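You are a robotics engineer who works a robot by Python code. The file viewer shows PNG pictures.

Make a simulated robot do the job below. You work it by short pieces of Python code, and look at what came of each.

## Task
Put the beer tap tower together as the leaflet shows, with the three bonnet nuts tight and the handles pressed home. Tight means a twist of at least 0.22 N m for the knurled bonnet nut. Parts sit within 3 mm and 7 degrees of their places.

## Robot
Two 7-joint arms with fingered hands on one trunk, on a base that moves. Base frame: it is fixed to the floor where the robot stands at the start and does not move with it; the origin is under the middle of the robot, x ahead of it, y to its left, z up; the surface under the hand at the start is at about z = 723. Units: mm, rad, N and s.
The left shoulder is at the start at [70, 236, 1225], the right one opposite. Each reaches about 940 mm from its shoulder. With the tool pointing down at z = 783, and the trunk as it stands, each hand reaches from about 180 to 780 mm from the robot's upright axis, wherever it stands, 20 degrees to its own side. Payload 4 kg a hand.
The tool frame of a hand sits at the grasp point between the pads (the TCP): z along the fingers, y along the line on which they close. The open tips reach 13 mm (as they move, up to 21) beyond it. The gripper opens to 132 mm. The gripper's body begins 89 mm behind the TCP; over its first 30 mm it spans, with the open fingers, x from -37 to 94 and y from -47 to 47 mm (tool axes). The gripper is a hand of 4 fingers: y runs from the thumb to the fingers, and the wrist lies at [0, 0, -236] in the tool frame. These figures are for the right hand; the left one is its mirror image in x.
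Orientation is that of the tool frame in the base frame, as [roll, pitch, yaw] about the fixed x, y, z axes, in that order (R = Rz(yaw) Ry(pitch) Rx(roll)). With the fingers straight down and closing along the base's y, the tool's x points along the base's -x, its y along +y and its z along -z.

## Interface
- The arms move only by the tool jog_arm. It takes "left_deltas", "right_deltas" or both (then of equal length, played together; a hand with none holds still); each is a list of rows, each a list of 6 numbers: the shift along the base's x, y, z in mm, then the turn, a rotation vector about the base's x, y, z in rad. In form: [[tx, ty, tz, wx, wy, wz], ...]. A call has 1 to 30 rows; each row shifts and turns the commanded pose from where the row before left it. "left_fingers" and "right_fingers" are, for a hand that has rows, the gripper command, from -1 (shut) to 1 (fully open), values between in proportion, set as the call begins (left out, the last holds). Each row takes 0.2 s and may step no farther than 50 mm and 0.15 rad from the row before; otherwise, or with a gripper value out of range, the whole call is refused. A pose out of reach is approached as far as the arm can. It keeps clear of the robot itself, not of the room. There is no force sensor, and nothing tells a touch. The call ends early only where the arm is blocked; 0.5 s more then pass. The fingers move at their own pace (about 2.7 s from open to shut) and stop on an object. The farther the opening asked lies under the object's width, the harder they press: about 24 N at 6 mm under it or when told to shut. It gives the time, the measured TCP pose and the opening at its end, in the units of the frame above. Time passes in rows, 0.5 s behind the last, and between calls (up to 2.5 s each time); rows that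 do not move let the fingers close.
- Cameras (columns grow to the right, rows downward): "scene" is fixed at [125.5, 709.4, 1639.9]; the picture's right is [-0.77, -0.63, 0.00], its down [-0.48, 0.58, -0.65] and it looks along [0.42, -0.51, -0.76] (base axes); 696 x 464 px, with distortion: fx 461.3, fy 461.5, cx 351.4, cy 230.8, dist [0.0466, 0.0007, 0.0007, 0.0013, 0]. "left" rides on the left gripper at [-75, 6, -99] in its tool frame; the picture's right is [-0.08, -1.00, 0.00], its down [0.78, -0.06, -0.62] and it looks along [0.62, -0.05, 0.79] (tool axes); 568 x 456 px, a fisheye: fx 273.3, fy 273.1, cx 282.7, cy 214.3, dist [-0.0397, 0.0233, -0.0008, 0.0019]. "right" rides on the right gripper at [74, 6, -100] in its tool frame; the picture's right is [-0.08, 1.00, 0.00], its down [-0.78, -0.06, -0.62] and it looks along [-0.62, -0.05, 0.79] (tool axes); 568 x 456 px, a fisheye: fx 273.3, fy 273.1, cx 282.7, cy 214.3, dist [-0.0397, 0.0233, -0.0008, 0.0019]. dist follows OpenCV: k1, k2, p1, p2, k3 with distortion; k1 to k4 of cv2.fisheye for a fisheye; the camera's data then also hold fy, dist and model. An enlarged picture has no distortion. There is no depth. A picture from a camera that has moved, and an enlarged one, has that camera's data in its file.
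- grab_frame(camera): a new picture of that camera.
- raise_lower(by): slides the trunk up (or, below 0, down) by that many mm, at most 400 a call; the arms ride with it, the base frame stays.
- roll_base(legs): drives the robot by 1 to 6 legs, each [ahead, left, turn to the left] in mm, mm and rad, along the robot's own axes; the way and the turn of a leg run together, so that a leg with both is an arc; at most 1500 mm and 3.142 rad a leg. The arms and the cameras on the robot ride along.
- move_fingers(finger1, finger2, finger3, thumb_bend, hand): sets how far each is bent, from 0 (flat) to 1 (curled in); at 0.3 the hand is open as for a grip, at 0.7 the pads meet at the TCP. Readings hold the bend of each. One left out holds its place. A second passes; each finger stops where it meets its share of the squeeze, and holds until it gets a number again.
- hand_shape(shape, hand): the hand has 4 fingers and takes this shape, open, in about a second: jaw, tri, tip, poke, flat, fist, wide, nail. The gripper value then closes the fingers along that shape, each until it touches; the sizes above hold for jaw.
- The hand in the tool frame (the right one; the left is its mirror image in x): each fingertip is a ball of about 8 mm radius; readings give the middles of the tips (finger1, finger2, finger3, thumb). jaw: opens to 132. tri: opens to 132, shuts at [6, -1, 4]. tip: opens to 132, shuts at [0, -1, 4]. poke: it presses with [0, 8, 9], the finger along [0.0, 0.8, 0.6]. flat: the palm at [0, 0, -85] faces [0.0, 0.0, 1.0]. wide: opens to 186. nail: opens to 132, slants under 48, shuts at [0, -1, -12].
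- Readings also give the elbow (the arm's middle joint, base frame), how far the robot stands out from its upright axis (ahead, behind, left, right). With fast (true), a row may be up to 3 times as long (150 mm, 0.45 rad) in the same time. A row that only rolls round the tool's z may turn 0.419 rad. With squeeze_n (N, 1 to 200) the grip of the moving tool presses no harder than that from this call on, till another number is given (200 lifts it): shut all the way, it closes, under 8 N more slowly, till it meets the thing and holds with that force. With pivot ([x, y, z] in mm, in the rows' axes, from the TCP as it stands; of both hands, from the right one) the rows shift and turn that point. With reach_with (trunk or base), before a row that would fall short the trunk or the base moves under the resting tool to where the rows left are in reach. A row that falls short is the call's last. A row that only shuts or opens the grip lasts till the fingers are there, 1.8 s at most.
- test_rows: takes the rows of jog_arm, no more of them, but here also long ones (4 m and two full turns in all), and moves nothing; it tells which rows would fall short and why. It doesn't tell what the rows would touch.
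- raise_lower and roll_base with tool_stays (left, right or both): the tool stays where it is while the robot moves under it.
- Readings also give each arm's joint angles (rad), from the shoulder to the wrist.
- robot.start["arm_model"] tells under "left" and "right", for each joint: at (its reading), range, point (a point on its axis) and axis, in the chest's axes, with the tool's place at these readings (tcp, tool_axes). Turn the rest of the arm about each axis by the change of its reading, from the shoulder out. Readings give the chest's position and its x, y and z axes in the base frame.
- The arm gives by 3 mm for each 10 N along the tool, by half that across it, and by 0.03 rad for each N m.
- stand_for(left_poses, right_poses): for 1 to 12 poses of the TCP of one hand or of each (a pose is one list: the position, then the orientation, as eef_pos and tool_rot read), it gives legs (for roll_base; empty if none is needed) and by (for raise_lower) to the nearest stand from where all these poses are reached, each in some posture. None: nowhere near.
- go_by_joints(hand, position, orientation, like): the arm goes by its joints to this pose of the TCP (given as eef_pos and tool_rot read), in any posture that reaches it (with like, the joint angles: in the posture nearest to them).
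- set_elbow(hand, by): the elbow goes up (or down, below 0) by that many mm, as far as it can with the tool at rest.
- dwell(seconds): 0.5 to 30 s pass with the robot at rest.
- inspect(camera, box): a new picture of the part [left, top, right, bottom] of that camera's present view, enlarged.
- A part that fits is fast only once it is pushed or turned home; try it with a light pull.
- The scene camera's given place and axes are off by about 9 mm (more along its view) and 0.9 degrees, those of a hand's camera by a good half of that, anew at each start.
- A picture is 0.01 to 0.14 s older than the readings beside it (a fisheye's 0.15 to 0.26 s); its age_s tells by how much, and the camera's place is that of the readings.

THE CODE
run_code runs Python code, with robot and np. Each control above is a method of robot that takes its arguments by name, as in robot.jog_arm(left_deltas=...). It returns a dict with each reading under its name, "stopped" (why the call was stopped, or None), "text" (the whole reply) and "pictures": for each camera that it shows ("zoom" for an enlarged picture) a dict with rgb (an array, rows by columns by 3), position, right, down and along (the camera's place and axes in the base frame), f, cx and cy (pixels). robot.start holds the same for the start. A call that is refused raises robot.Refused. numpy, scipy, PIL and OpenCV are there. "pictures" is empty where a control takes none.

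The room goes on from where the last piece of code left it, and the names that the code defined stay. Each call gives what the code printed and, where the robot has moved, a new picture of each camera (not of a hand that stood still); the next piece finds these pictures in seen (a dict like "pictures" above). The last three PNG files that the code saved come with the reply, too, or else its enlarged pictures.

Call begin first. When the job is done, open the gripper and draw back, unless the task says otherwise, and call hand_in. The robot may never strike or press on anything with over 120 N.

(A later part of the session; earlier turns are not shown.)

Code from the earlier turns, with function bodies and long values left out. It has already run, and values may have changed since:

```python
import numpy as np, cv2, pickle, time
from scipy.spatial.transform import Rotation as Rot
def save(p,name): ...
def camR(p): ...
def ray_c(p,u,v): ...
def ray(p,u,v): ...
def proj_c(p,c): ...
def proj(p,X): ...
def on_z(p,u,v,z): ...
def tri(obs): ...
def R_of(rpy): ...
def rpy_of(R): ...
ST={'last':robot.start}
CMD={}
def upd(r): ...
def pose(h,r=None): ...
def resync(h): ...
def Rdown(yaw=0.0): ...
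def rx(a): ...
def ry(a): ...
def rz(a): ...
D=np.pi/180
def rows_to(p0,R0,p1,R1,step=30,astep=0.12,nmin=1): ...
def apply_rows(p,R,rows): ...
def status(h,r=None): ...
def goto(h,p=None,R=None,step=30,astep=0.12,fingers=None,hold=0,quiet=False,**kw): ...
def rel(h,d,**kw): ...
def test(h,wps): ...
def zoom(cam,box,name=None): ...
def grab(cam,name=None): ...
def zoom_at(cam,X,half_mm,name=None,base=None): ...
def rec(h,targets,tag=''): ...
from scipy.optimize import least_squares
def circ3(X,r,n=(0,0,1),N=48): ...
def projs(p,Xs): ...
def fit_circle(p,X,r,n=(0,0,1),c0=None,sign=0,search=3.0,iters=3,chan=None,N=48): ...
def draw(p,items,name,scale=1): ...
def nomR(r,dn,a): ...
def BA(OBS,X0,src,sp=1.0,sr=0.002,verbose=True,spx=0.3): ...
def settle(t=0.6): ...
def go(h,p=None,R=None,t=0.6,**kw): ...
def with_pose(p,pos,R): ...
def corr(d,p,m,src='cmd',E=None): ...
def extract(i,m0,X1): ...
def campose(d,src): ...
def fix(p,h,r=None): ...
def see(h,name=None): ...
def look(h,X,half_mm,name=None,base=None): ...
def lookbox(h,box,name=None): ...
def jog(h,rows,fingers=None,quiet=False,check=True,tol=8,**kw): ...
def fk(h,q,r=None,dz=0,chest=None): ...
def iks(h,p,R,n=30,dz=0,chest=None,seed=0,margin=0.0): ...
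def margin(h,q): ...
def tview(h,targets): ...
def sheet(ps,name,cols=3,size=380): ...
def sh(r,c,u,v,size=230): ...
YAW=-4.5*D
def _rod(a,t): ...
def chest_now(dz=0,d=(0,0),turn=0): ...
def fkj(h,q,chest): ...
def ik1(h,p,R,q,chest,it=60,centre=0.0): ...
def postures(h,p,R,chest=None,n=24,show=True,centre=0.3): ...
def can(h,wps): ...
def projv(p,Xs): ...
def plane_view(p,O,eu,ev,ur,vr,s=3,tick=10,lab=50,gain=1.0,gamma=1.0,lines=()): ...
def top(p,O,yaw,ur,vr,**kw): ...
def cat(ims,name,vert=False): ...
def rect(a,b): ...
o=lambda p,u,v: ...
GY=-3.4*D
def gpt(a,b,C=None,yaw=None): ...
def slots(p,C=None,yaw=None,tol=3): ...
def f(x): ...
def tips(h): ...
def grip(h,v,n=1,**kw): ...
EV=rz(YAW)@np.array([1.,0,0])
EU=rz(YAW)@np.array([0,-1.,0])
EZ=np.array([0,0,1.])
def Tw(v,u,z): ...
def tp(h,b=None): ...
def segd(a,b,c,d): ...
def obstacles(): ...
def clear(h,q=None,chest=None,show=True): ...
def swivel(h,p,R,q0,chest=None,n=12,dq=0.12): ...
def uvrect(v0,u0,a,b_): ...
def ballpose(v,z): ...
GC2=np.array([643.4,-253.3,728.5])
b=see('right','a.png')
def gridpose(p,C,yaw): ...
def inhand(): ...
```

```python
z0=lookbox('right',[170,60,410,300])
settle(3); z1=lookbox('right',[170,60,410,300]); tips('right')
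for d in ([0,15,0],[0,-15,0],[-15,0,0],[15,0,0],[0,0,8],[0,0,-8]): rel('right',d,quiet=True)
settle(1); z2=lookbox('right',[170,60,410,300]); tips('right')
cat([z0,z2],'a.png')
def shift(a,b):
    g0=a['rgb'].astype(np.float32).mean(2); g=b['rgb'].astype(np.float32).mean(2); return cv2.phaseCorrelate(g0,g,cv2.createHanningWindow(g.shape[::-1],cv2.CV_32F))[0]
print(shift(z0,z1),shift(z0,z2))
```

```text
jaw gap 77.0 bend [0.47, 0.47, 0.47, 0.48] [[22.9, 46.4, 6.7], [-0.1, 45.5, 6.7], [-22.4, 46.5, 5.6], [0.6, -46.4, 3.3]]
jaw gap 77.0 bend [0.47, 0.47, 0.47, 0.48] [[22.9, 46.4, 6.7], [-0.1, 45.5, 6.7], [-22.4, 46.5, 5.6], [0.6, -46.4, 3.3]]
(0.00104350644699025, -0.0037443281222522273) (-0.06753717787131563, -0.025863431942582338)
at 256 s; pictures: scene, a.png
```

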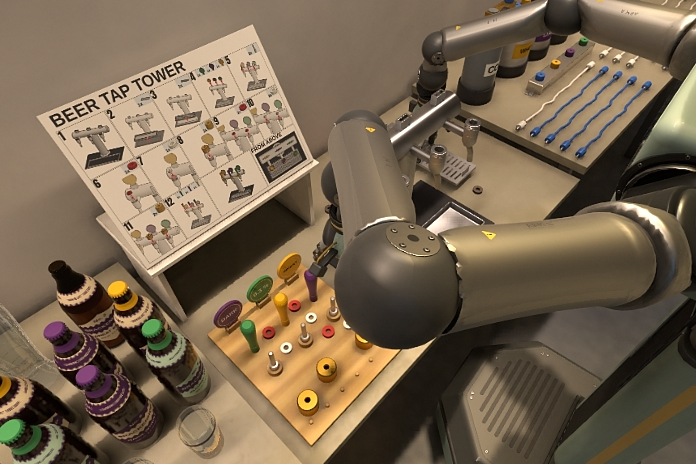

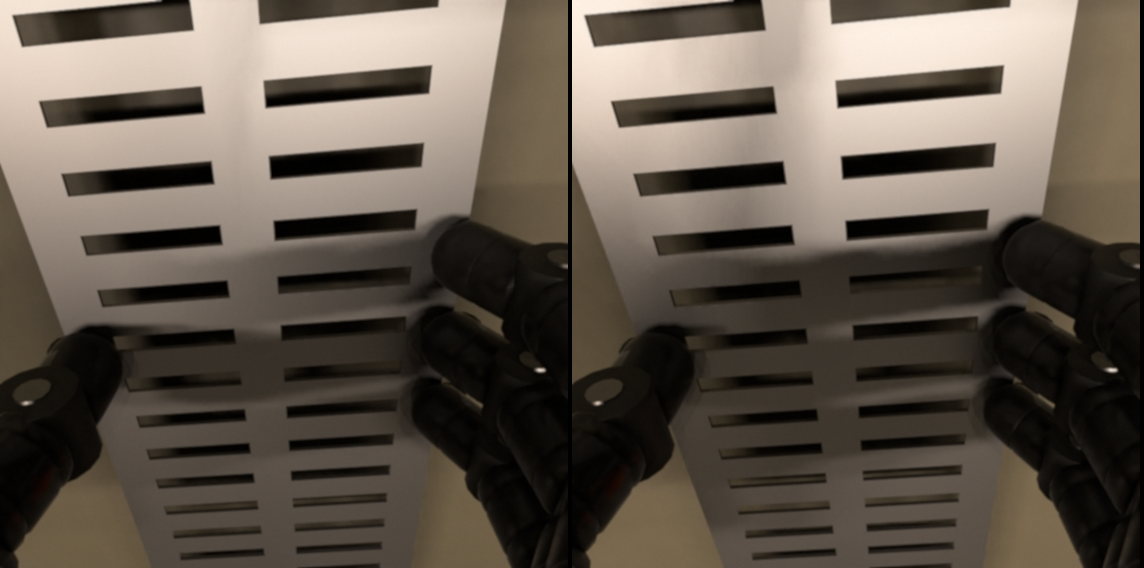

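```python
Rq=Rdown(YAW+90*D)@rx(6*D)
path=[([640,-255,785],Rdown(GY)),([520,-310,785],Rdown(20*D)),([420,-300,785],Rdown(55*D)),(Tw(-70,310,790),Rdown(YAW+90*D)@rx(3*D)),(Tw(-80,150,790),Rq),(Tw(-80,10,785),Rq)]
print(can('right',path))
for p,R in path:
    goto('right',p,R,step=14,astep=0.06); clear('right')
    if abs(ST['last']['right_finger_gap']-77)>3: print('gap changed'); break
settle()
b=see('left');p=look('left',Tw(-40,-20,750),170,'b.png',b)
```

```text
True
right t 256.4 pos [ 640.  -255.5  784.5] err [ 0.  -0.5 -0.5] roterr(deg) [ 0.03 -0.   -0.19] gap 77.0 q [ 1.55  0.46 -2.03  1.09 -1.14  0.19  0.74] stop None
  clear right [(89, 'fore', 'bar'), (92, 'hand', 'bar'), (127, 'cam', 'bar')] elbow [ 395. -364. 1208.]
right t 258.8 pos [ 519.  -310.2  785.9] err [-1.  -0.2  0.9] roterr(deg) [-0.14 -0.05 -0.14] gap 77.0 q [ 1.67  0.83 -2.12  1.69 -1.09  0.01  0.5 ] stop None
  clear right [(113, 'fore', 'bar'), (114, 'hand', 'bar'), (178, 'fore', 'tap2')] elbow [ 327. -475. 1231.]
right t 261.6 pos [ 418.7 -301.   784.2] err [-1.3 -1.  -0.8] roterr(deg) [-0.17  0.16 -0.19] gap 77.0 q [ 1.68  0.99 -2.15  2.05 -1.11 -0.16  0.04] stop None
  clear right [(137, 'fore', 'bar'), (138, 'hand', 'bar'), (157, 'fore', 'tap2')] elbow [ 282. -514. 1229.]
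right t 264.5 pos [ 334.2 -264.1  790.7] err [-1.09  1.85  0.7 ] roterr(deg) [ 0.01  0.16 -0.21] gap 77.0 q [ 1.58  1.03 -2.12  2.35 -1.15 -0.41 -0.25] stop None
  clear right [(155, 'fore', 'tap2'), (155, 'hand', 'tap2'), (157, 'hand', 'spout2')] elbow [ 273. -521. 1215.]
right t 267.6 pos [ 336.  -105.6  791. ] err [-1.88  0.06  1.  ] roterr(deg) [ 0.11 -0.   -0.15] gap 77.0 q [ 1.57  0.4  -2.06  2.29 -1.23 -0.42  0.35] stop None
  clear right [(58, 'hand', 'spout2'), (67, 'hand', 'tap2'), (69, 'fore', 'tap2')] elbow [ 401. -347. 1210.]
right t 271.0 pos [347.4  34.1 785.9] err [-1.46  0.19  0.9 ] roterr(deg) [ 0.11 -0.   -0.04] gap 17.8 q [ 1.55 -0.02 -2.    1.96 -1.23 -0.28  0.47] stop None
  clear right [(48, 'fore', 'tap2'), (56, 'hand', 'spout1'), (61, 'fore', 'tap1')] elbow [ 416. -201. 1210.]
gap changed
at 272 s; pictures: scene, right, b.png
```

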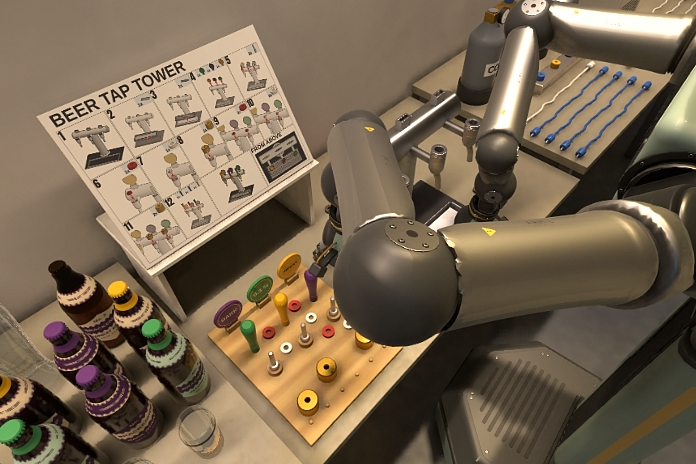

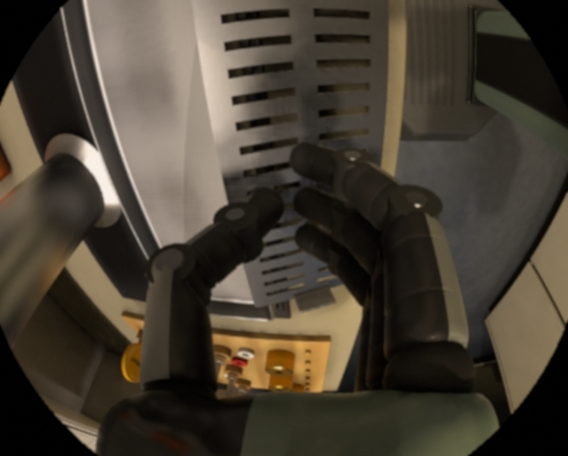

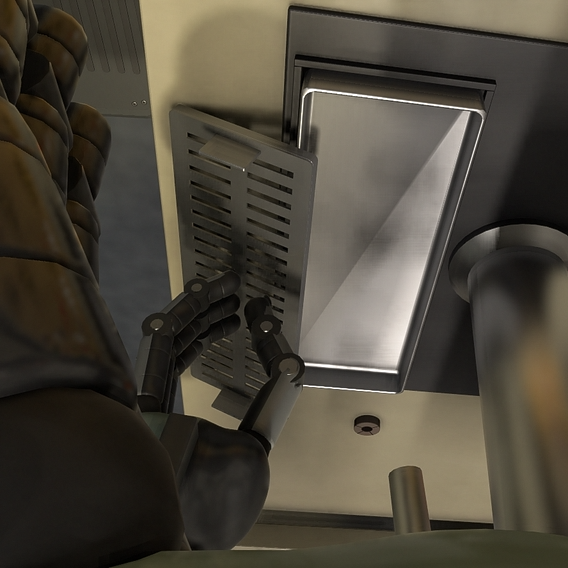

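```python
pA=p
goto('right',Tw(-80,10,830),Rq,step=15,fingers=0.9); clear('right')
go('right',Tw(-80,200,840),Rq,step=25); clear('right')
b=see('left');pL=look('left',Tw(-80,-20,740),150,'a.png',b); pL2=look('left',Tw(-90,-140,745),60,'b.png',b)
b=see('right');pR=look('right',Tw(-90,130,745),80,'c.png',b)
```

```text
right t 272.9 pos [348.   35.1 829.8] err [-0.86  1.19 -0.2 ] roterr(deg) [ 0.22 -0.13 -0.15] gap 48.2 q [ 1.7  -0.02 -1.96  2.05 -1.22 -0.16  0.55] stop None
  clear right [(52, 'hand', 'spout1'), (60, 'hand', 'tap1'), (72, 'fore', 'tap1')] elbow [ 416. -201. 1257.]
right t 275.8 pos [ 331.8 -155.1  839.5] err [-2.15  0.41 -0.5 ] roterr(deg) [ 0.11 -0.   -0.15] gap 125.0 q [ 1.77  0.55 -2.15  2.45 -1.16 -0.35  0.31] stop None
  clear right [(83, 'hand', 'spout2'), (85, 'hand', 'tap2'), (100, 'fore', 'tap2')] elbow [ 378. -395. 1278.]
at 276 s; pictures: scene, right, a.png, b.png, c.png
```

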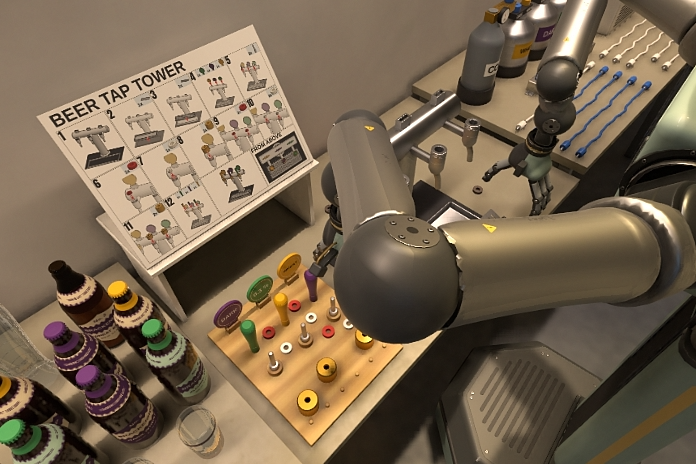

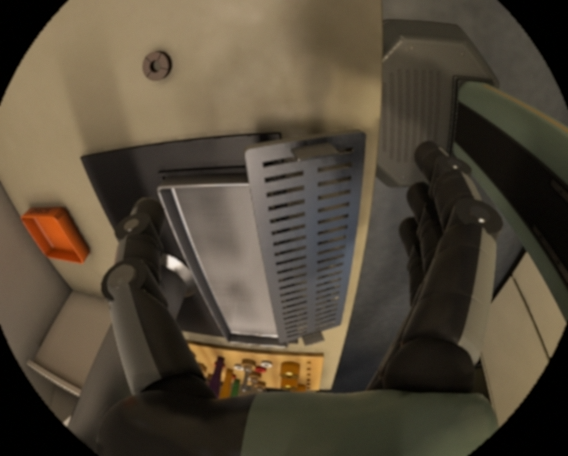

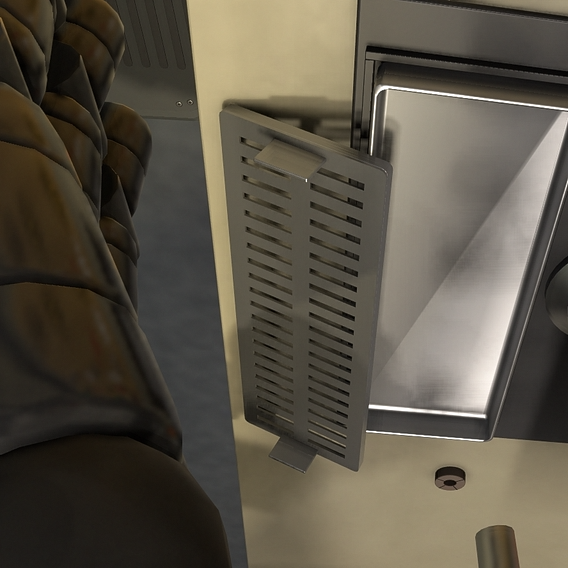

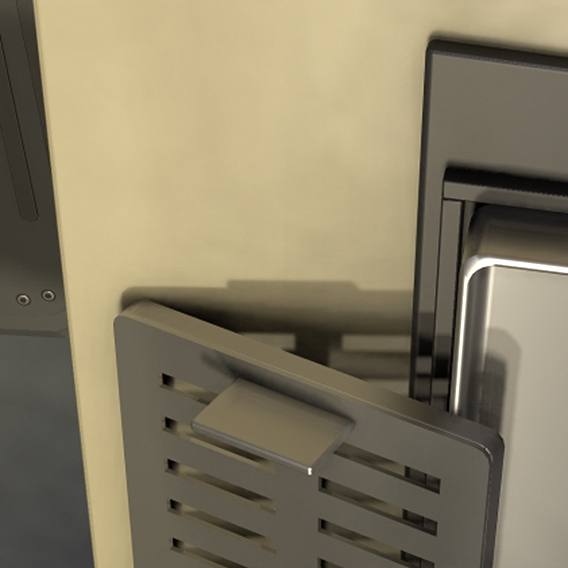

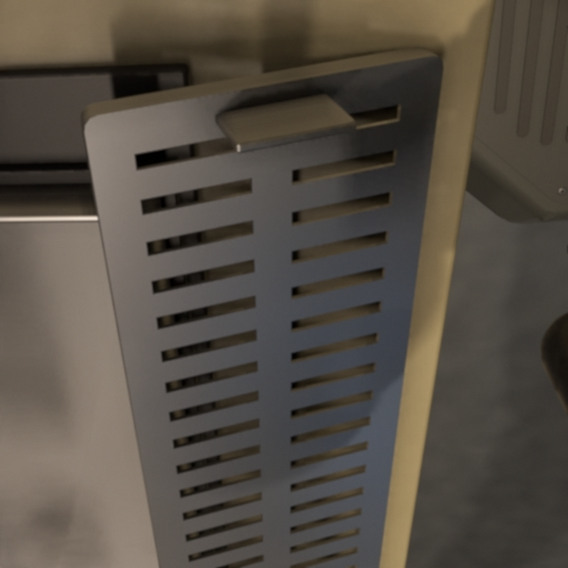

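```python
def uvz(X): d=np.array(X)-Tw(0,0,0); return np.array([d@EV,d@EU,d[2]])
B0=np.array([EV,-EU,EZ]).T   # local x=v, y=-u
def gp(x,v,u,n): return x[:3]+Rot.from_rotvec(x[3:6]).as_matrix()@B0@np.array([v,-u,n])
def model(x):
    h,w,ta=x[6],x[7],x[8]
    return [(pL,(-50.5,-155,0),(218,108)),(pL,(50.5,-155,0),(388,172)),(pL,(50.5,155,0),(357,474)),(pL,(-50.5,155,0),(245,421)),
     (pL2,(-50.5,-155,0),(112,311)),(pL2,(50.5,-155,0),(491,451)),(pL2,(-w,-ta-1.5,0),(237,380)),(pL2,(w,-ta-1.5,0),(354,422)),(pL2,(-w,-ta-1.5,h),(193,420)),(pL2,(w,-ta-1.5,h),(311,467)),
     (pR,(-50.5,155,0),(444,54)),(pR,(50.5,155,0),(82,118)),(pR,(-w,ta+1.5,0),(327,95)),(pR,(w,ta+1.5,0),(217,115)),(pR,(-w,ta+1.5,h),(355,123)),(pR,(w,ta+1.5,h),(238,145))]
s=least_squares(lambda x:np.concatenate([proj(p,gp(x,*m_))-uv for p,m_,uv in model(x)]),np.r_[Tw(-90,25,745),0,-.3,0,20,15,147.5]); gx=s.x
print(uvz(gx[:3]),gx[3:6]/D,gx[6:],np.std(s.fun))
for sg in (-1,1): print('tab',uvz(gp(gx,0,sg*gx[8],gx[6])),gp(gx,0,sg*gx[8],gx[6]-6),'near bottom edge',uvz(gp(gx,-50.5,sg*155,-6)))
print('table edge',uvz(on_z(pL2,35,0,721.5)),uvz(on_z(pR,408,568,721.5)))
TABL=gp(gx,0,-gx[8],gx[6]-7); TABR=gp(gx,0,gx[8],gx[6]-7)
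for t_ in (18,25,32):
    RL=rz(YAW)@ry(-t_*D)@Rdown(0); RR=rz(YAW)@ry(-t_*D)@Rdown(np.pi); print(t_)
    for h,R,X in (('left',RL,TABL),('right',RR,TABR)):
        for dz in (0,100):
            s_=ik1(h,X,R,[1.31,0.84,-1.98,2.3,-1.09,-0.82,-1.9] if h=='left' else [1.53,0.23,-2.24,2.25,-1.2,-0.72,-1.06],chest_now(dz),centre=.3)
            print('  ',h,dz,None if s_ is None else (s_[0],s_[1][5].round(0)))
```

```text
[-91.91  41.78 745.16] [ -1.68 -20.57  -0.06] [ 18.67  15.53 147.67] 1.4367789436488834
tab [ -98.31 -105.91  762.52] [341.81 150.72 756.9 ] near bottom edge [-136.87 -113.25  721.62]
tab [-98.67 189.42 762.76] [ 318.28 -143.67  757.15] near bottom edge [-137.24  196.74  721.88]
table edge [-151.32 -191.03  721.5 ] [-152.57  -55.34  721.5 ]
18
   left 0 (array([ 1.4 ,  0.58, -2.15,  2.32, -1.13, -0.87, -1.57]), array([269., 156., 981.]))
   left 100 (array([ 0.91,  0.75, -1.88,  2.05, -0.76, -1.03, -2.28]), array([269., 156., 981.]))
   right 0 (array([ 1.49,  0.32, -2.3 ,  2.34, -1.22, -0.84, -1.05]), array([ 246., -138.,  981.]))
   right 100 (array([ 0.92,  0.64, -1.92,  2.05, -0.99, -1.1 , -1.85]), array([ 246., -138.,  981.]))
25
   left 0 (array([ 1.34,  0.56, -2.18,  2.34, -1.19, -1.08, -1.48]), array([243., 159., 970.]))
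   left 100 (array([ 0.99,  0.74, -2.14,  2.08, -0.31, -1.14, -2.52]), array([243., 159., 970.]))
   right 0 (array([ 1.5 ,  0.06, -2.45,  2.35, -1.33, -0.95, -0.66]), array([ 219., -136.,  970.]))
   right 100 (array([ 0.93,  0.64, -2.04,  2.08, -0.71, -1.27, -2.01]), array([ 219., -136.,  970.]))
32
   left 0 (array([ 0.99,  0.82, -1.91,  2.36, -0.84, -1.35, -2.14]), array([217., 161., 956.]))
   left 100 (array([ 1.13,  0.59, -2.53,  2.07,  0.3 , -1.23, -2.75]), array([217., 161., 956.]))
   right 0 None
   right 100 (array([ 1.06,  0.45, -2.29,  2.06, -0.78, -1.38, -1.67]), array([ 194., -134.,  957.]))
at 276 s; pictures: none, as the robot has not moved
```

```python
def RLt(t): return rz(YAW)@ry(-t*D)@Rdown(0)
def RRt(t): return rz(YAW)@ry(-t*D)@Rdown(np.pi)
PIN=np.array([0,-1.,4.3])
gn=Rot.from_rotvec(gx[3:6]).as_matrix()@EZ
TABL=gp(gx,0,-gx[8],gx[6]-6); TABR=gp(gx,0,gx[8],gx[6]-6)
t0=26
pl=TABL-RLt(t0)@PIN; pr=TABR-RRt(t0)@PIN
pathL=[([420,300,880],ry(-10*D)@Rdown(45*D)),(pl+[25,40,70],RLt(20)),(pl+[0,0,35],RLt(t0)),(pl,RLt(t0))]
pathR=[(pr+[30,-30,70],rz(YAW)@ry(-15*D)@Rdown(135*D)),(pr+[0,0,35],RRt(t0)),(pr,RRt(t0))]
print(can('left',pathL)); print(can('right',pathR))
```

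```text
True
True
at 276 s; pictures: scene
```

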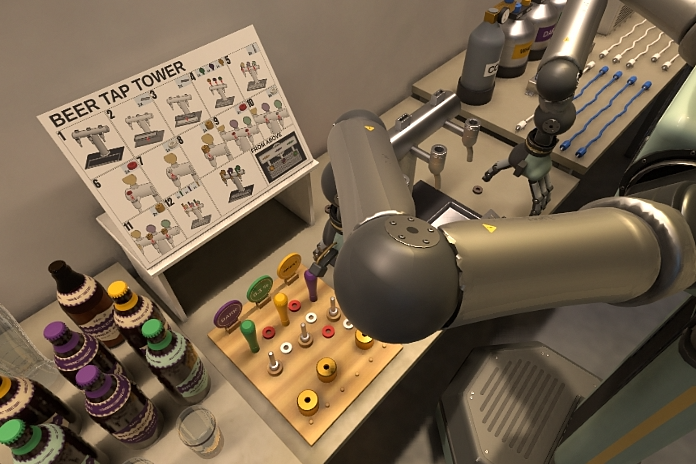

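```python
CMD['left']=(CMD['left'][0]+[-1.4,0,0.2],CMD['left'][1]); CMD['right']=(CMD['right'][0]+[-0.7,0.2,0],CMD['right'][1])
upd(robot.hand_shape(shape='tip',hand='left')); upd(robot.hand_shape(shape='tip',hand='right'))
for p,R in pathL[:-1]: goto('left',p,R,fingers=-0.55); clear('left')
for p,R in pathR[:-1]: goto('right',p,R,fingers=-0.55); clear('right')
settle(1); tips('left'); tips('right')
def tabpts(sg): return [gp(gx,v,sg*gx[8],n) for v in np.linspace(-15.5,15.5,32) for n in (gx[6],)]+[gp(gx,v,sg*(gx[8]+d),0) for v in np.linspace(-15.5,15.5,16) for d in (-1.5,1.5)]
zl=look('left',TABL,45); zr=look('right',TABR,45)
cat([draw(zl,[tabpts(-1)],None),draw(zr,[tabpts(1)],None)],'a.png')
```

```text
left t 279.6 pos [419.1 301.4 880.8] err [-0.9  1.4  0.8] roterr(deg) [0.13 0.22 0.18] gap 38.8 q [ 2.    1.11 -2.22  2.32 -1.18 -0.2  -1.23] stop None
  clear left [(95, 'hand', 'tap0'), (105, 'hand', 'spout0'), (124, 'hand', 'bar')] elbow [ 239.  535. 1281.]
left t 281.8 pos [363.4 191.7 832. ] err [-1.61 -0.17  1.23] roterr(deg) [ 0.18 -0.13 -0.22] gap 29.9 q [ 1.69  0.74 -2.18  2.51 -1.19 -0.72 -1.54] stop None
  clear left [(29, 'cam', 'spout0'), (38, 'cam', 'tap0'), (78, 'hand', 'spout0')] elbow [ 345.  447. 1242.]
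left t 283.3 pos [340.2 150.7 795. ] err [ 0.19 -1.17 -0.77] roterr(deg) [ 0.08 -0.02 -0.02] gap 29.9 q [ 1.54  0.36 -2.26  2.49 -1.4  -0.97 -1.01] stop None
  clear left [(59, 'cam', 'spout0'), (82, 'cam', 'tap0'), (106, 'cam', 'spout1')] elbow [ 403.  332. 1193.]
right t 285.8 pos [ 345.8 -173.6  830.2] err [-0.52  0.92 -0.81] roterr(deg) [-0.28 -0.11 -0.06] gap 31.7 q [ 1.76  0.53 -2.23  2.5  -1.19 -0.58 -0.4 ] stop None
  clear right [(94, 'hand', 'spout2'), (101, 'hand', 'tap2'), (121, 'fore', 'tap2')] elbow [ 381. -392. 1267.]
right t 288.3 pos [ 316.7 -143.2  795.6] err [ 0.38  1.32 -0.41] roterr(deg) [ 0.15  0.26 -0.02] gap 31.6 q [ 1.7  -0.14 -2.48  2.51 -1.32 -0.85 -0.38] stop None
  clear right [(84, 'cam', 'spout2'), (101, 'cam', 'tap2'), (115, 'fore', 'tap2')] elbow [ 412. -171. 1244.]
tip gap 29.9 bend [0.01, 0.61, 0.01, 0.61] [[-22.5, 102.5, -11.6], [-0.4, 22.6, 5.3], [23.4, 103.1, -11.4], [-1.4, -25.1, 3.6]]
tip gap 31.6 bend [0.03, 0.61, 0.01, 0.6] [[23.2, 99.8, -8.2], [-0.1, 23.2, 4.5], [-23.3, 102.1, -11.5], [0.0, -24.9, 3.5]]
at 289 s; pictures: scene, right, left, a.png
```

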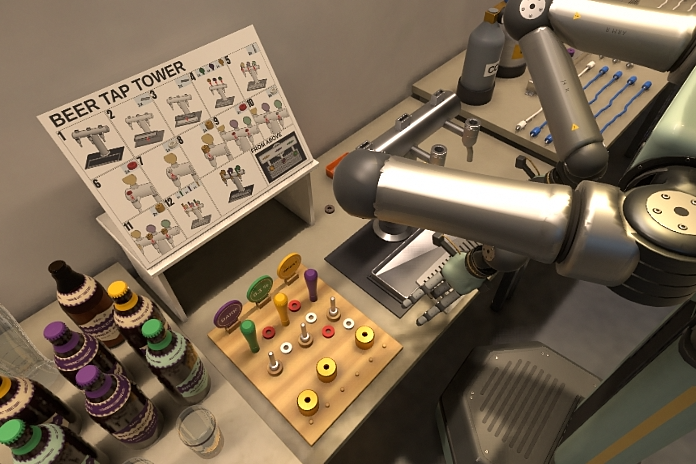

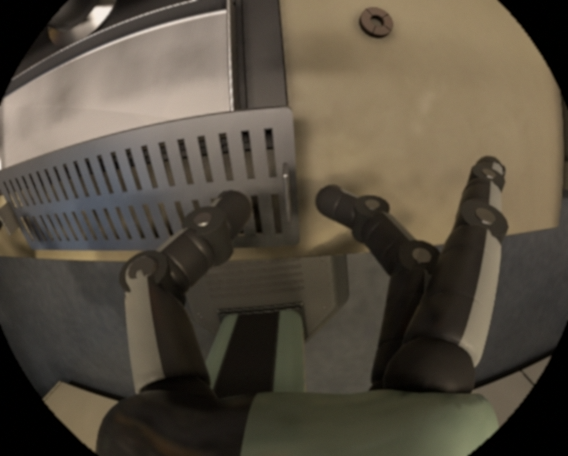

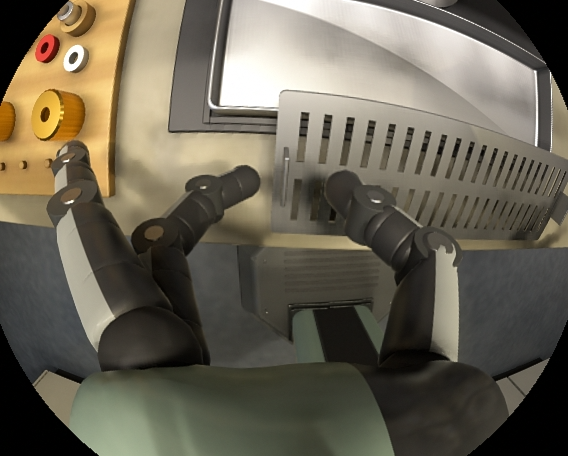

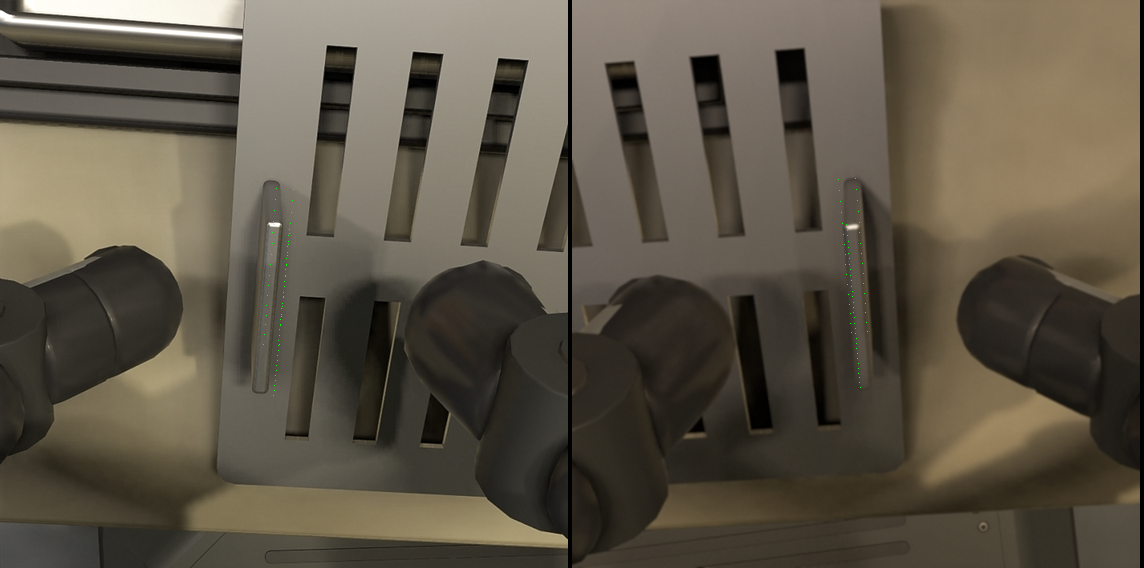

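```python
lib9=r'''
def jog2(rl,rr,fl=None,fr=None,quiet=False,**kw):
    for i in range(0,len(rl),30):
        a={'left_deltas':[[float(x) for x in q] for q in rl[i:i+30]],'right_deltas':[[float(x) for x in q] for q in rr[i:i+30]]}
        if np.abs(np.array(rl+rr)).max()>0:
            t=robot.test_rows(**a)['text']
            if 'every row is in reach' not in t or 'short' in t: raise RuntimeError('not moved: '+t)
        if fl is not None: a['left_fingers']=float(fl)
        if fr is not None: a['right_fingers']=float(fr)
        r=upd(robot.jog_arm(**a,**kw))
        CMD['left']=apply_rows(*CMD['left'],rl[i:i+30]); CMD['right']=apply_rows(*CMD['right'],rr[i:i+30])
        if r['stopped'] or max(np.linalg.norm(pose(h)[0]-CMD[h][0]) for h in CMD)>8:
            status('left'); status('right'); raise RuntimeError('stopped/off '+str(r['stopped']))
    if not quiet: status('left'); status('right')
def goto2(pl,Rl,pr,Rr,step=10,astep=0.05,**kw):
    n=max(len(rows_to(*CMD['left'],pl,Rl,step,astep)),len(rows_to(*CMD['right'],pr,Rr,step,astep)))
    jog2(rows_to(*CMD['left'],pl,Rl,1e9,9,n),rows_to(*CMD['right'],pr,Rr,1e9,9,n),**kw)
'''
open('lib9.py','w').write(lib9); exec(lib9)
pl2=pl-2.5*EU+[0,0.5,0]; pr2=pr+1.0*EU-[0,0.5,0]
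goto2(pl2,RLt(t0),pr2,RRt(t0),step=7); settle()
zl=look('left',TABL,40); zr=look('right',TABR,40)
cat([draw(zl,[tabpts(-1)],None),draw(zr,[tabpts(1)],None)],'a.png')
```

```text
left t 291.0 pos [338.4 156.8 761.1] err [-1.8   1.94  0.33] roterr(deg) [ 0.08 -0.02  0.09] gap 29.9 q [ 1.48  0.41 -2.33  2.41 -1.22 -1.06 -1.22] stop None
right t 291.0 pos [ 316.6 -144.5  760.3] err [ 0.36  1.52 -0.71] roterr(deg) [ 0.15  0.15 -0.02] gap 31.6 q [ 1.61 -0.12 -2.54  2.42 -1.28 -0.92 -0.45] stop None
at 292 s; pictures: scene, right, left, a.png
```

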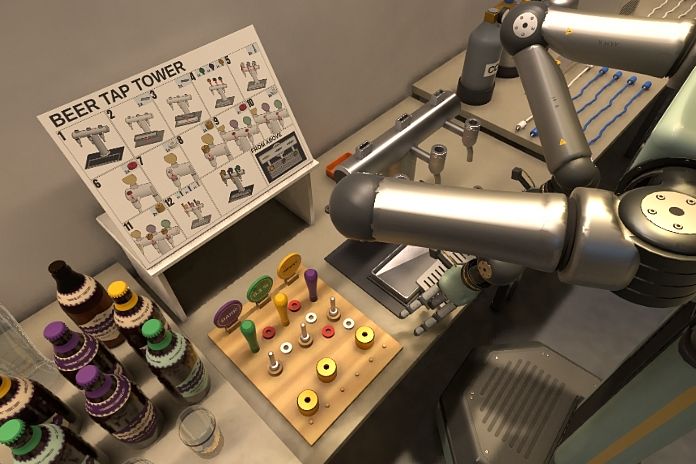

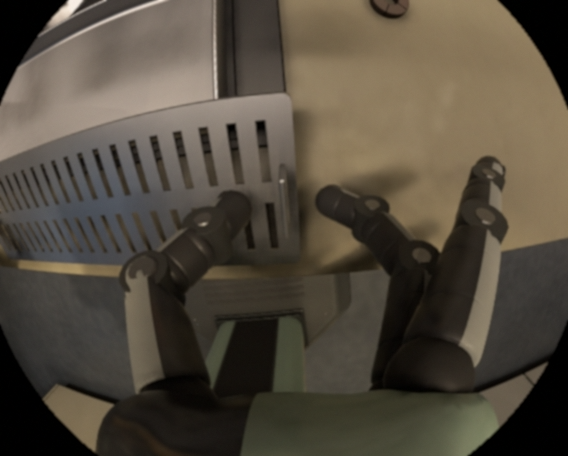

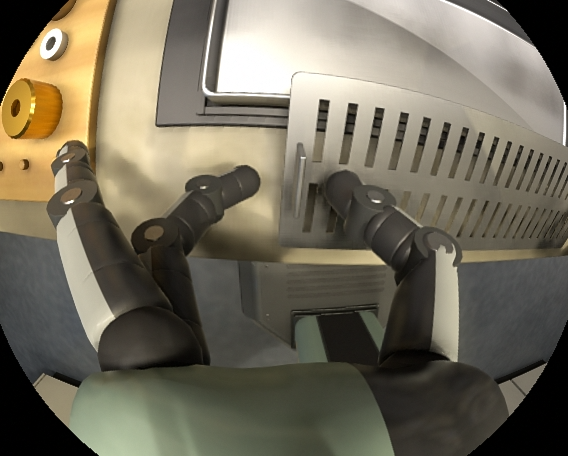

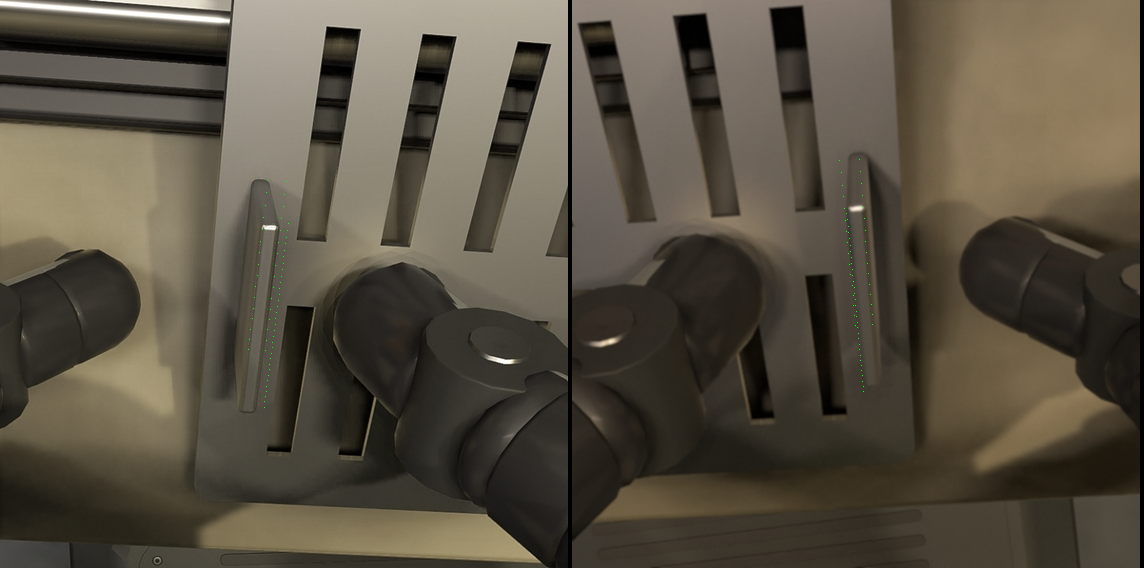

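```python
go('left',pl2+3.8*EU,RLt(t0),step=3)
zl0=look('left',TABL,40)
jog2([[0]*6]*3,[[0]*6]*3,-1,-1,squeeze_n=12); tips('left'); tips('right')
pl2=CMD['left'][0].copy(); pr2=CMD['right'][0].copy()
goto2(pl2+[0,0,12],RLt(t0),pr2+[0,0,12],RRt(t0),step=3); settle(); tips('left'); tips('right')
zl=look('left',TABL+[0,0,12],40); zr=look('right',TABR+[0,0,12],40)
cat([zl0,zl,zr],'a.png')
```

```text
left t 292.8 pos [339.2 151.  759.2] err [-0.7  -0.07 -1.57] roterr(deg) [-0.03 -0.01  0.04] gap 29.9 q [ 1.48  0.39 -2.32  2.4  -1.25 -1.05 -1.19] stop None
left t 295.5 pos [340.4 153.2 760.4] err [ 0.5   2.13 -0.37] roterr(deg) [ 0.08 -0.02  0.09] gap 0.1 q [ 1.48  0.39 -2.32  2.4  -1.25 -1.05 -1.19] stop None
right t 295.5 pos [ 315.  -144.   760.2] err [-1.24  2.02 -0.81] roterr(deg) [ 0.05  0.27 -0.07] gap 0.0 q [ 1.61 -0.12 -2.54  2.42 -1.28 -0.92 -0.45] stop None
tip gap 0.1 bend [0.17, 0.7, 0.17, 0.71] [[-22.7, 86.9, 1.2], [0.5, 7.2, 5.4], [22.3, 86.9, 0.3], [-0.3, -8.6, 3.8]]
tip gap 0.0 bend [0.15, 0.71, 0.14, 0.7] [[22.5, 87.4, 0.1], [0.6, 7.1, 4.7], [-22.6, 89.2, -1.7], [-0.3, -9.1, 3.5]]
left t 296.7 pos [339.2 151.8 772.6] err [-0.7   0.73 -0.17] roterr(deg) [ 0.09  0.1  -0.02] gap 0.1 q [ 1.51  0.36 -2.31  2.44 -1.31 -1.02 -1.11] stop None
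right t 296.7 pos [ 315.7 -143.9  771.5] err [-0.54  2.12 -1.51] roterr(deg) [ 0.05  0.27 -0.07] gap 0.0 q [ 1.64 -0.12 -2.52  2.45 -1.3  -0.89 -0.43] stop None
tip gap 0.1 bend [0.26, 0.7, 0.26, 0.71] [[-23.4, 78.6, 3.9], [0.5, 7.2, 5.4], [23.1, 77.8, 4.1], [-0.3, -8.6, 3.8]]
tip gap 0.0 bend [0.18, 0.7, 0.16, 0.7] [[23.4, 83.9, 1.9], [0.6, 7.1, 4.7], [-21.8, 87.1, 0.1], [-0.3, -9.1, 3.5]]
at 297 s; pictures: scene, right, left, a.png
```

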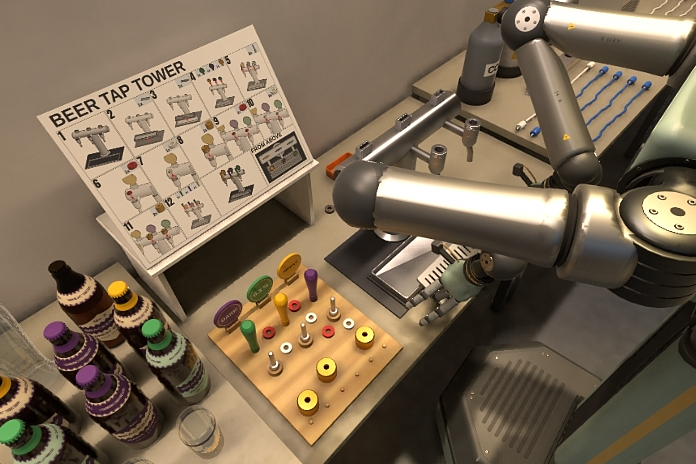

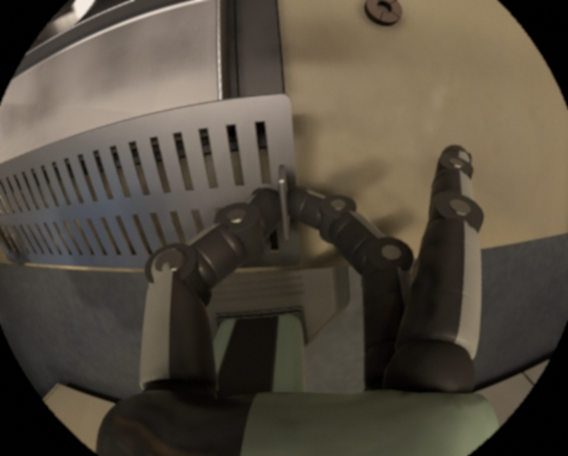

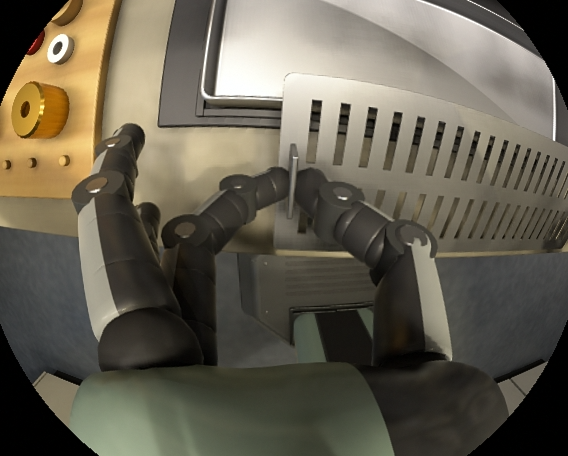

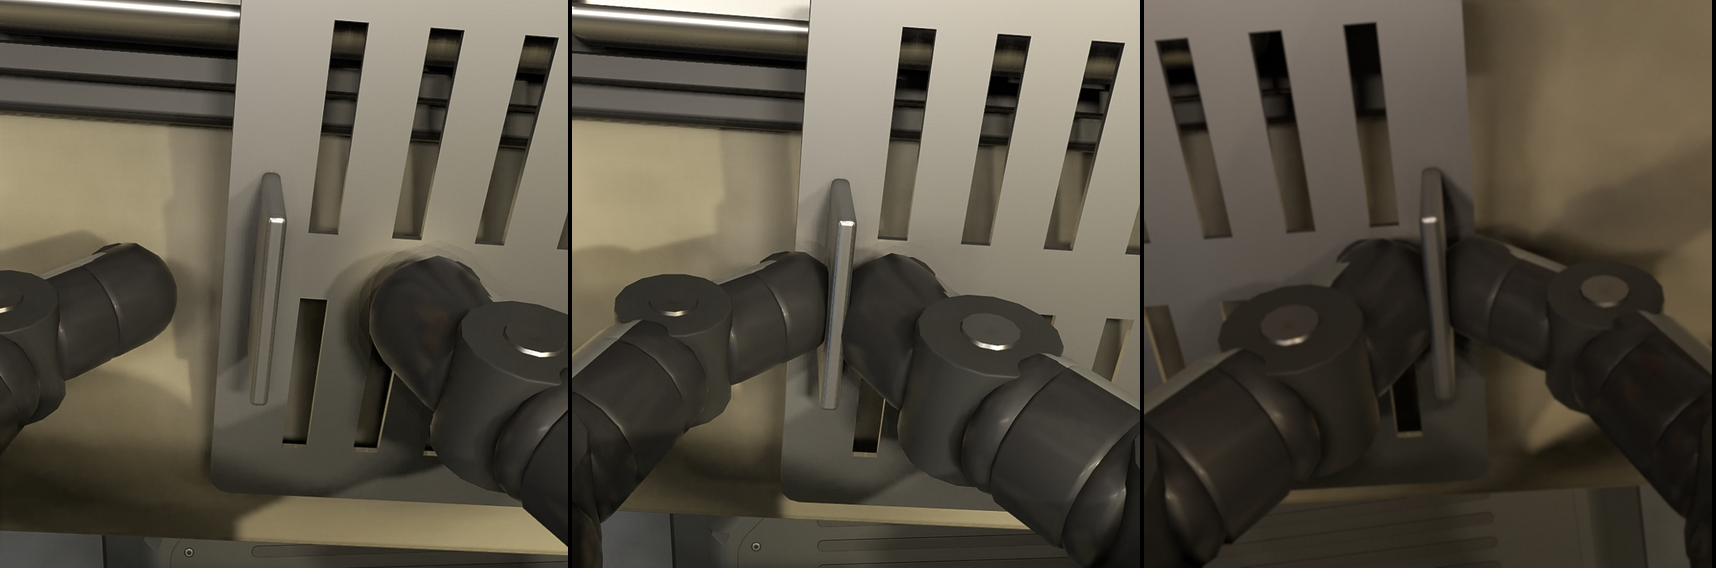

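```python
def both(v,u,z,t,step=8,**kw):
    """pinch line at v, centre u, height z; hand tilt t"""
    c=Tw(v,u,z); goto2(c+OFFL-RLt(t)@PIN,RLt(t),c+OFFR-RRt(t)@PIN,RRt(t),step=step,**kw)
pinL=pl2+RLt(t0)@PIN; pinR=pr2+RRt(t0)@PIN; c0=(pinL+pinR)/2; OFFL=pinL-c0; OFFR=pinR-c0; print(uvz(c0),OFFL@EV,OFFL@EU,OFFL[2])
v0,u0,z0=uvz(c0)
both(v0+5,u0,782,20); clear('left'); clear('right')
both(v0+25,u0-20,792,16); clear('left'); clear('right')
both(-22,0,785,14); settle(); clear('left'); clear('right'); tips('left'); tips('right')
```

```text
[-96.38  42.91 757.02] 0.13994247648134775 -148.01572343110712 -0.12374428693158279
left t 298.5 pos [344.3 150.8 784.3] err [-1.    0.15 -1.62] roterr(deg) [0.22 0.27 0.12] gap 0.1 q [ 1.55  0.47 -2.24  2.42 -1.19 -0.84 -1.34] stop None
right t 298.5 pos [ 323.3 -145.8  784.2] err [ 1.66  0.64 -1.96] roterr(deg) [ 0.1   0.23 -0.22] gap 0.0 q [ 1.68  0.16 -2.41  2.44 -1.15 -0.8  -0.84] stop None
  clear left [(47, 'cam', 'spout0'), (77, 'cam', 'tap0'), (98, 'cam', 'spout1')] elbow [ 390.  370. 1206.]
  clear right [(76, 'cam', 'spout2'), (98, 'cam', 'tap2'), (115, 'hand', 'spout2')] elbow [ 417. -273. 1243.]
left t 299.7 pos [365.7 169.7 796.2] err [-1.39  0.71  0.19] roterr(deg) [ 0.07 -0.22  0.02] gap 0.1 q [ 1.61  0.63 -2.2   2.38 -1.11 -0.68 -1.57] stop None
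right t 299.7 pos [ 342.1 -128.7  796.2] err [-1.33 -0.6  -0.06] roterr(deg) [ 0.11  0.24 -0.23] gap 0.0 q [ 1.69  0.28 -2.29  2.39 -1.13 -0.63 -1.04] stop None
  clear left [(16, 'cam', 'spout0'), (52, 'cam', 'tap0'), (70, 'hand', 'spout0')] elbow [ 367.  417. 1225.]
  clear right [(42, 'cam', 'spout2'), (67, 'cam', 'tap2'), (80, 'hand', 'spout2')] elbow [ 411. -309. 1252.]
left t 301.5 pos [416.3 188.4 789. ] err [-1.96  0.45 -0.05] roterr(deg) [-0.1  -0.14  0.2 ] gap 0.1 q [ 1.63  0.73 -2.17  2.23 -1.01 -0.54 -1.84] stop None
right t 301.5 pos [ 393.  -107.9  786.2] err [-1.6   1.24 -3.1 ] roterr(deg) [ 0.01 -0.27 -0.25] gap 0.0 q [ 1.69  0.31 -2.24  2.21 -1.06 -0.5  -1.25] stop None
  clear left [(13, 'cam', 'spout0'), (24, 'hand', 'spout0'), (39, 'hand', 'tap0')] elbow [ 347.  446. 1229.]
  clear right [(17, 'cam', 'spout2'), (27, 'hand', 'spout2'), (42, 'hand', 'tap2')] elbow [ 408. -320. 1251.]
tip gap 0.1 bend [0.26, 0.7, 0.26, 0.71] [[-23.4, 78.6, 3.9], [0.5, 7.2, 5.4], [23.1, 77.8, 4.1], [-0.3, -8.6, 3.8]]
tip gap 0.0 bend [0.18, 0.7, 0.16, 0.71] [[23.4, 83.9, 1.9], [-0.4, 6.8, 5.3], [-21.8, 87.1, 0.1], [-0.3, -9.1, 3.5]]
at 302 s; pictures: scene, right, left
```

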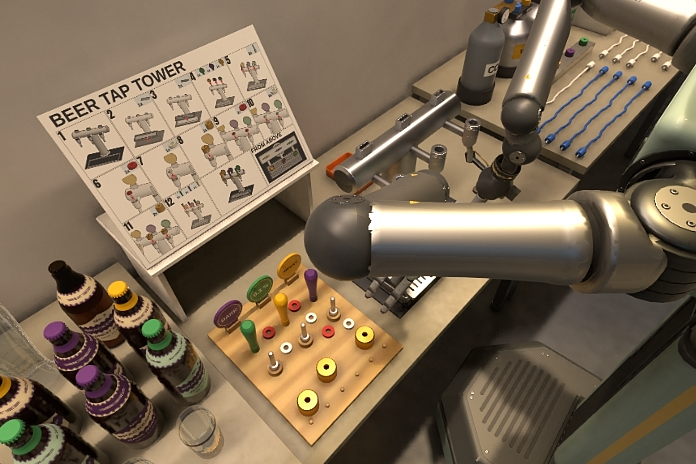

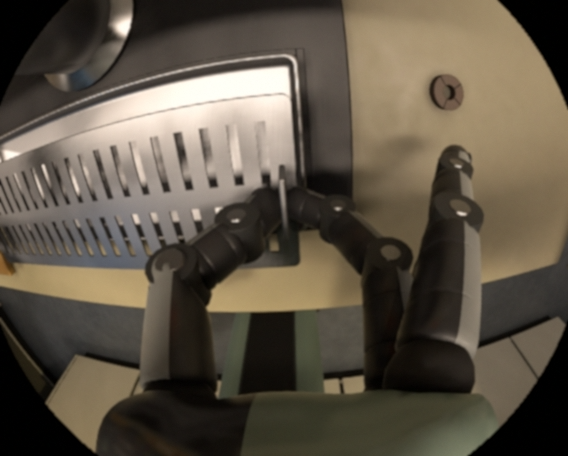

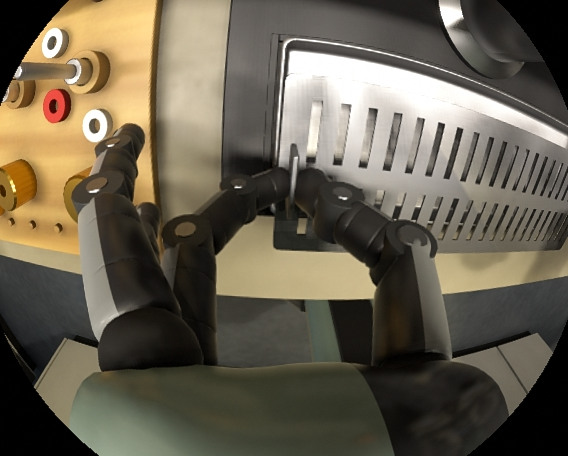

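```python
both(-20,0,775,14,step=3); both(-20,0,768.5,14,step=1.5); settle()
def ends(zg,zt=749,v=0):
    bl=see('left'); br=see('right'); pl_=look('left',Tw(v,-150,zg),75,base=bl); pr_=look('right',Tw(v,150,zg),75,base=br)
    ims=[top(p,Tw(0,0,z),YAW,ur,(-75,65),s=5,tick=2,lab=10,gamma=.8) for z in sorted({zg,zt}) for p,ur in ((pl_,(-172,-110)),(pr_,(110,172)))]
    cat(ims,'a.png'); return pl_,pr_
e=ends(755.5)
```

```text
left t 303.4 pos [418.2 187.6 778.4] err [-2.06 -0.2  -0.65] roterr(deg) [ 0.03 -0.04  0.06] gap 0.1 q [ 1.6   0.72 -2.18  2.2  -0.99 -0.55 -1.86] stop None
right t 303.4 pos [ 395.9 -108.6  777.1] err [-0.69  0.69 -2.2 ] roterr(deg) [-0.1  -0.09 -0.16] gap 0.0 q [ 1.67  0.31 -2.25  2.18 -1.04 -0.51 -1.28] stop None
left t 304.6 pos [418.6 189.1 773. ] err [-1.66  1.3   0.45] roterr(deg) [-0.09  0.03  0.15] gap 0.1 q [ 1.59  0.72 -2.18  2.19 -0.98 -0.56 -1.87] stop None
right t 304.6 pos [ 396.3 -107.3  772.8] err [-0.29  1.99  0.  ] roterr(deg) [-0.1  -0.09 -0.16] gap 0.0 q [ 1.66  0.31 -2.25  2.17 -1.03 -0.52 -1.29] stop None
at 305 s; pictures: scene, right, left, a.png
```

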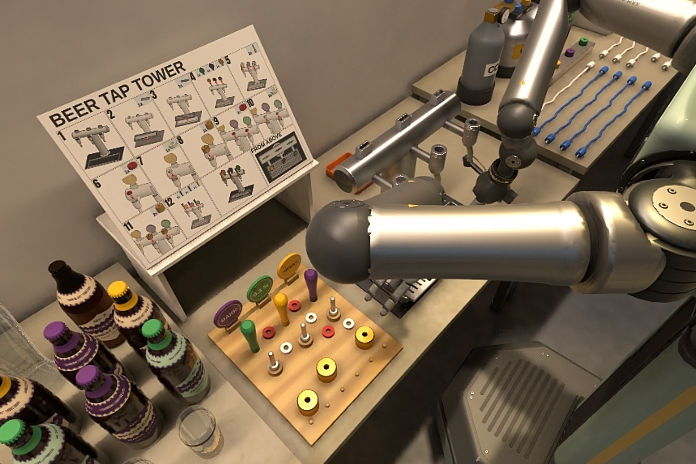

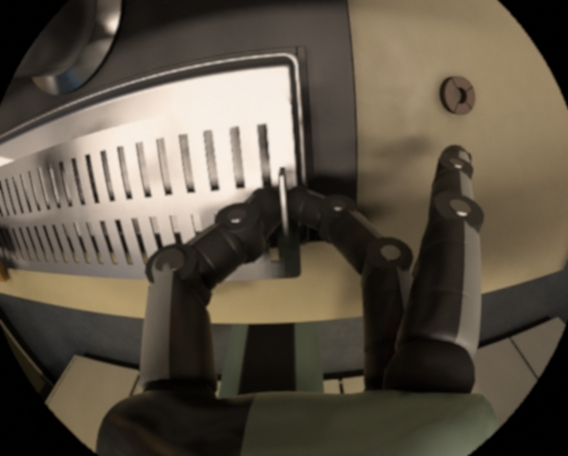

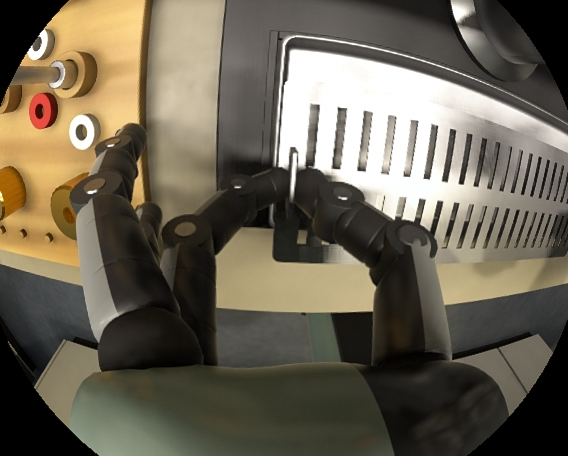

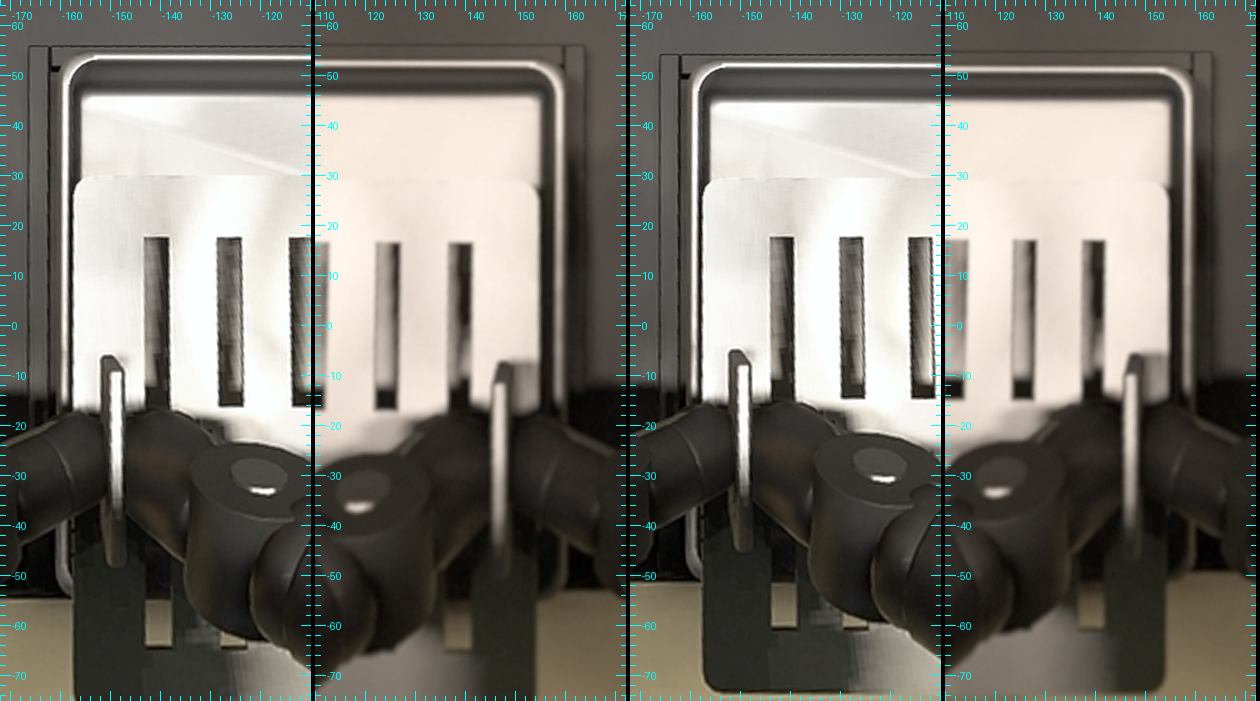

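```python
both(-20,0,771,14,step=2); both(1.5,1.2,770,15,step=4); settle(); clear('left'); clear('right')
e=ends(757.5)
```

```text
left t 306.0 pos [419.2 188.1 774.7] err [-1.06  0.3  -0.35] roterr(deg) [0.04 0.07 0.06] gap 0.1 q [ 1.59  0.72 -2.18  2.19 -0.99 -0.55 -1.87] stop None
right t 306.0 pos [ 395.3 -109.   774.3] err [-1.29  0.29 -1.  ] roterr(deg) [-0.09  0.03 -0.16] gap 0.0 q [ 1.66  0.31 -2.25  2.17 -1.04 -0.51 -1.29] stop None
left t 307.6 pos [440.5 184.9 773.9] err [-1.02 -0.02 -0.13] roterr(deg) [0.1  0.15 0.25] gap 0.1 q [ 1.58  0.7  -2.18  2.13 -0.95 -0.55 -1.9 ] stop None
right t 307.6 pos [ 418.3 -111.3  771.2] err [ 0.44  0.87 -3.08] roterr(deg) [-0.02  0.16 -0.15] gap 0.0 q [ 1.61  0.37 -2.2   2.11 -1.06 -0.53 -1.39] stop None
  clear left [(7, 'hand', 'spout0'), (21, 'cam', 'spout0'), (22, 'hand', 'tap0')] elbow [ 355.  436. 1222.]
  clear right [(10, 'hand', 'spout2'), (24, 'hand', 'tap2'), (27, 'cam', 'spout2')] elbow [ 406. -339. 1230.]
at 308 s; pictures: scene, right, left, a.png
```

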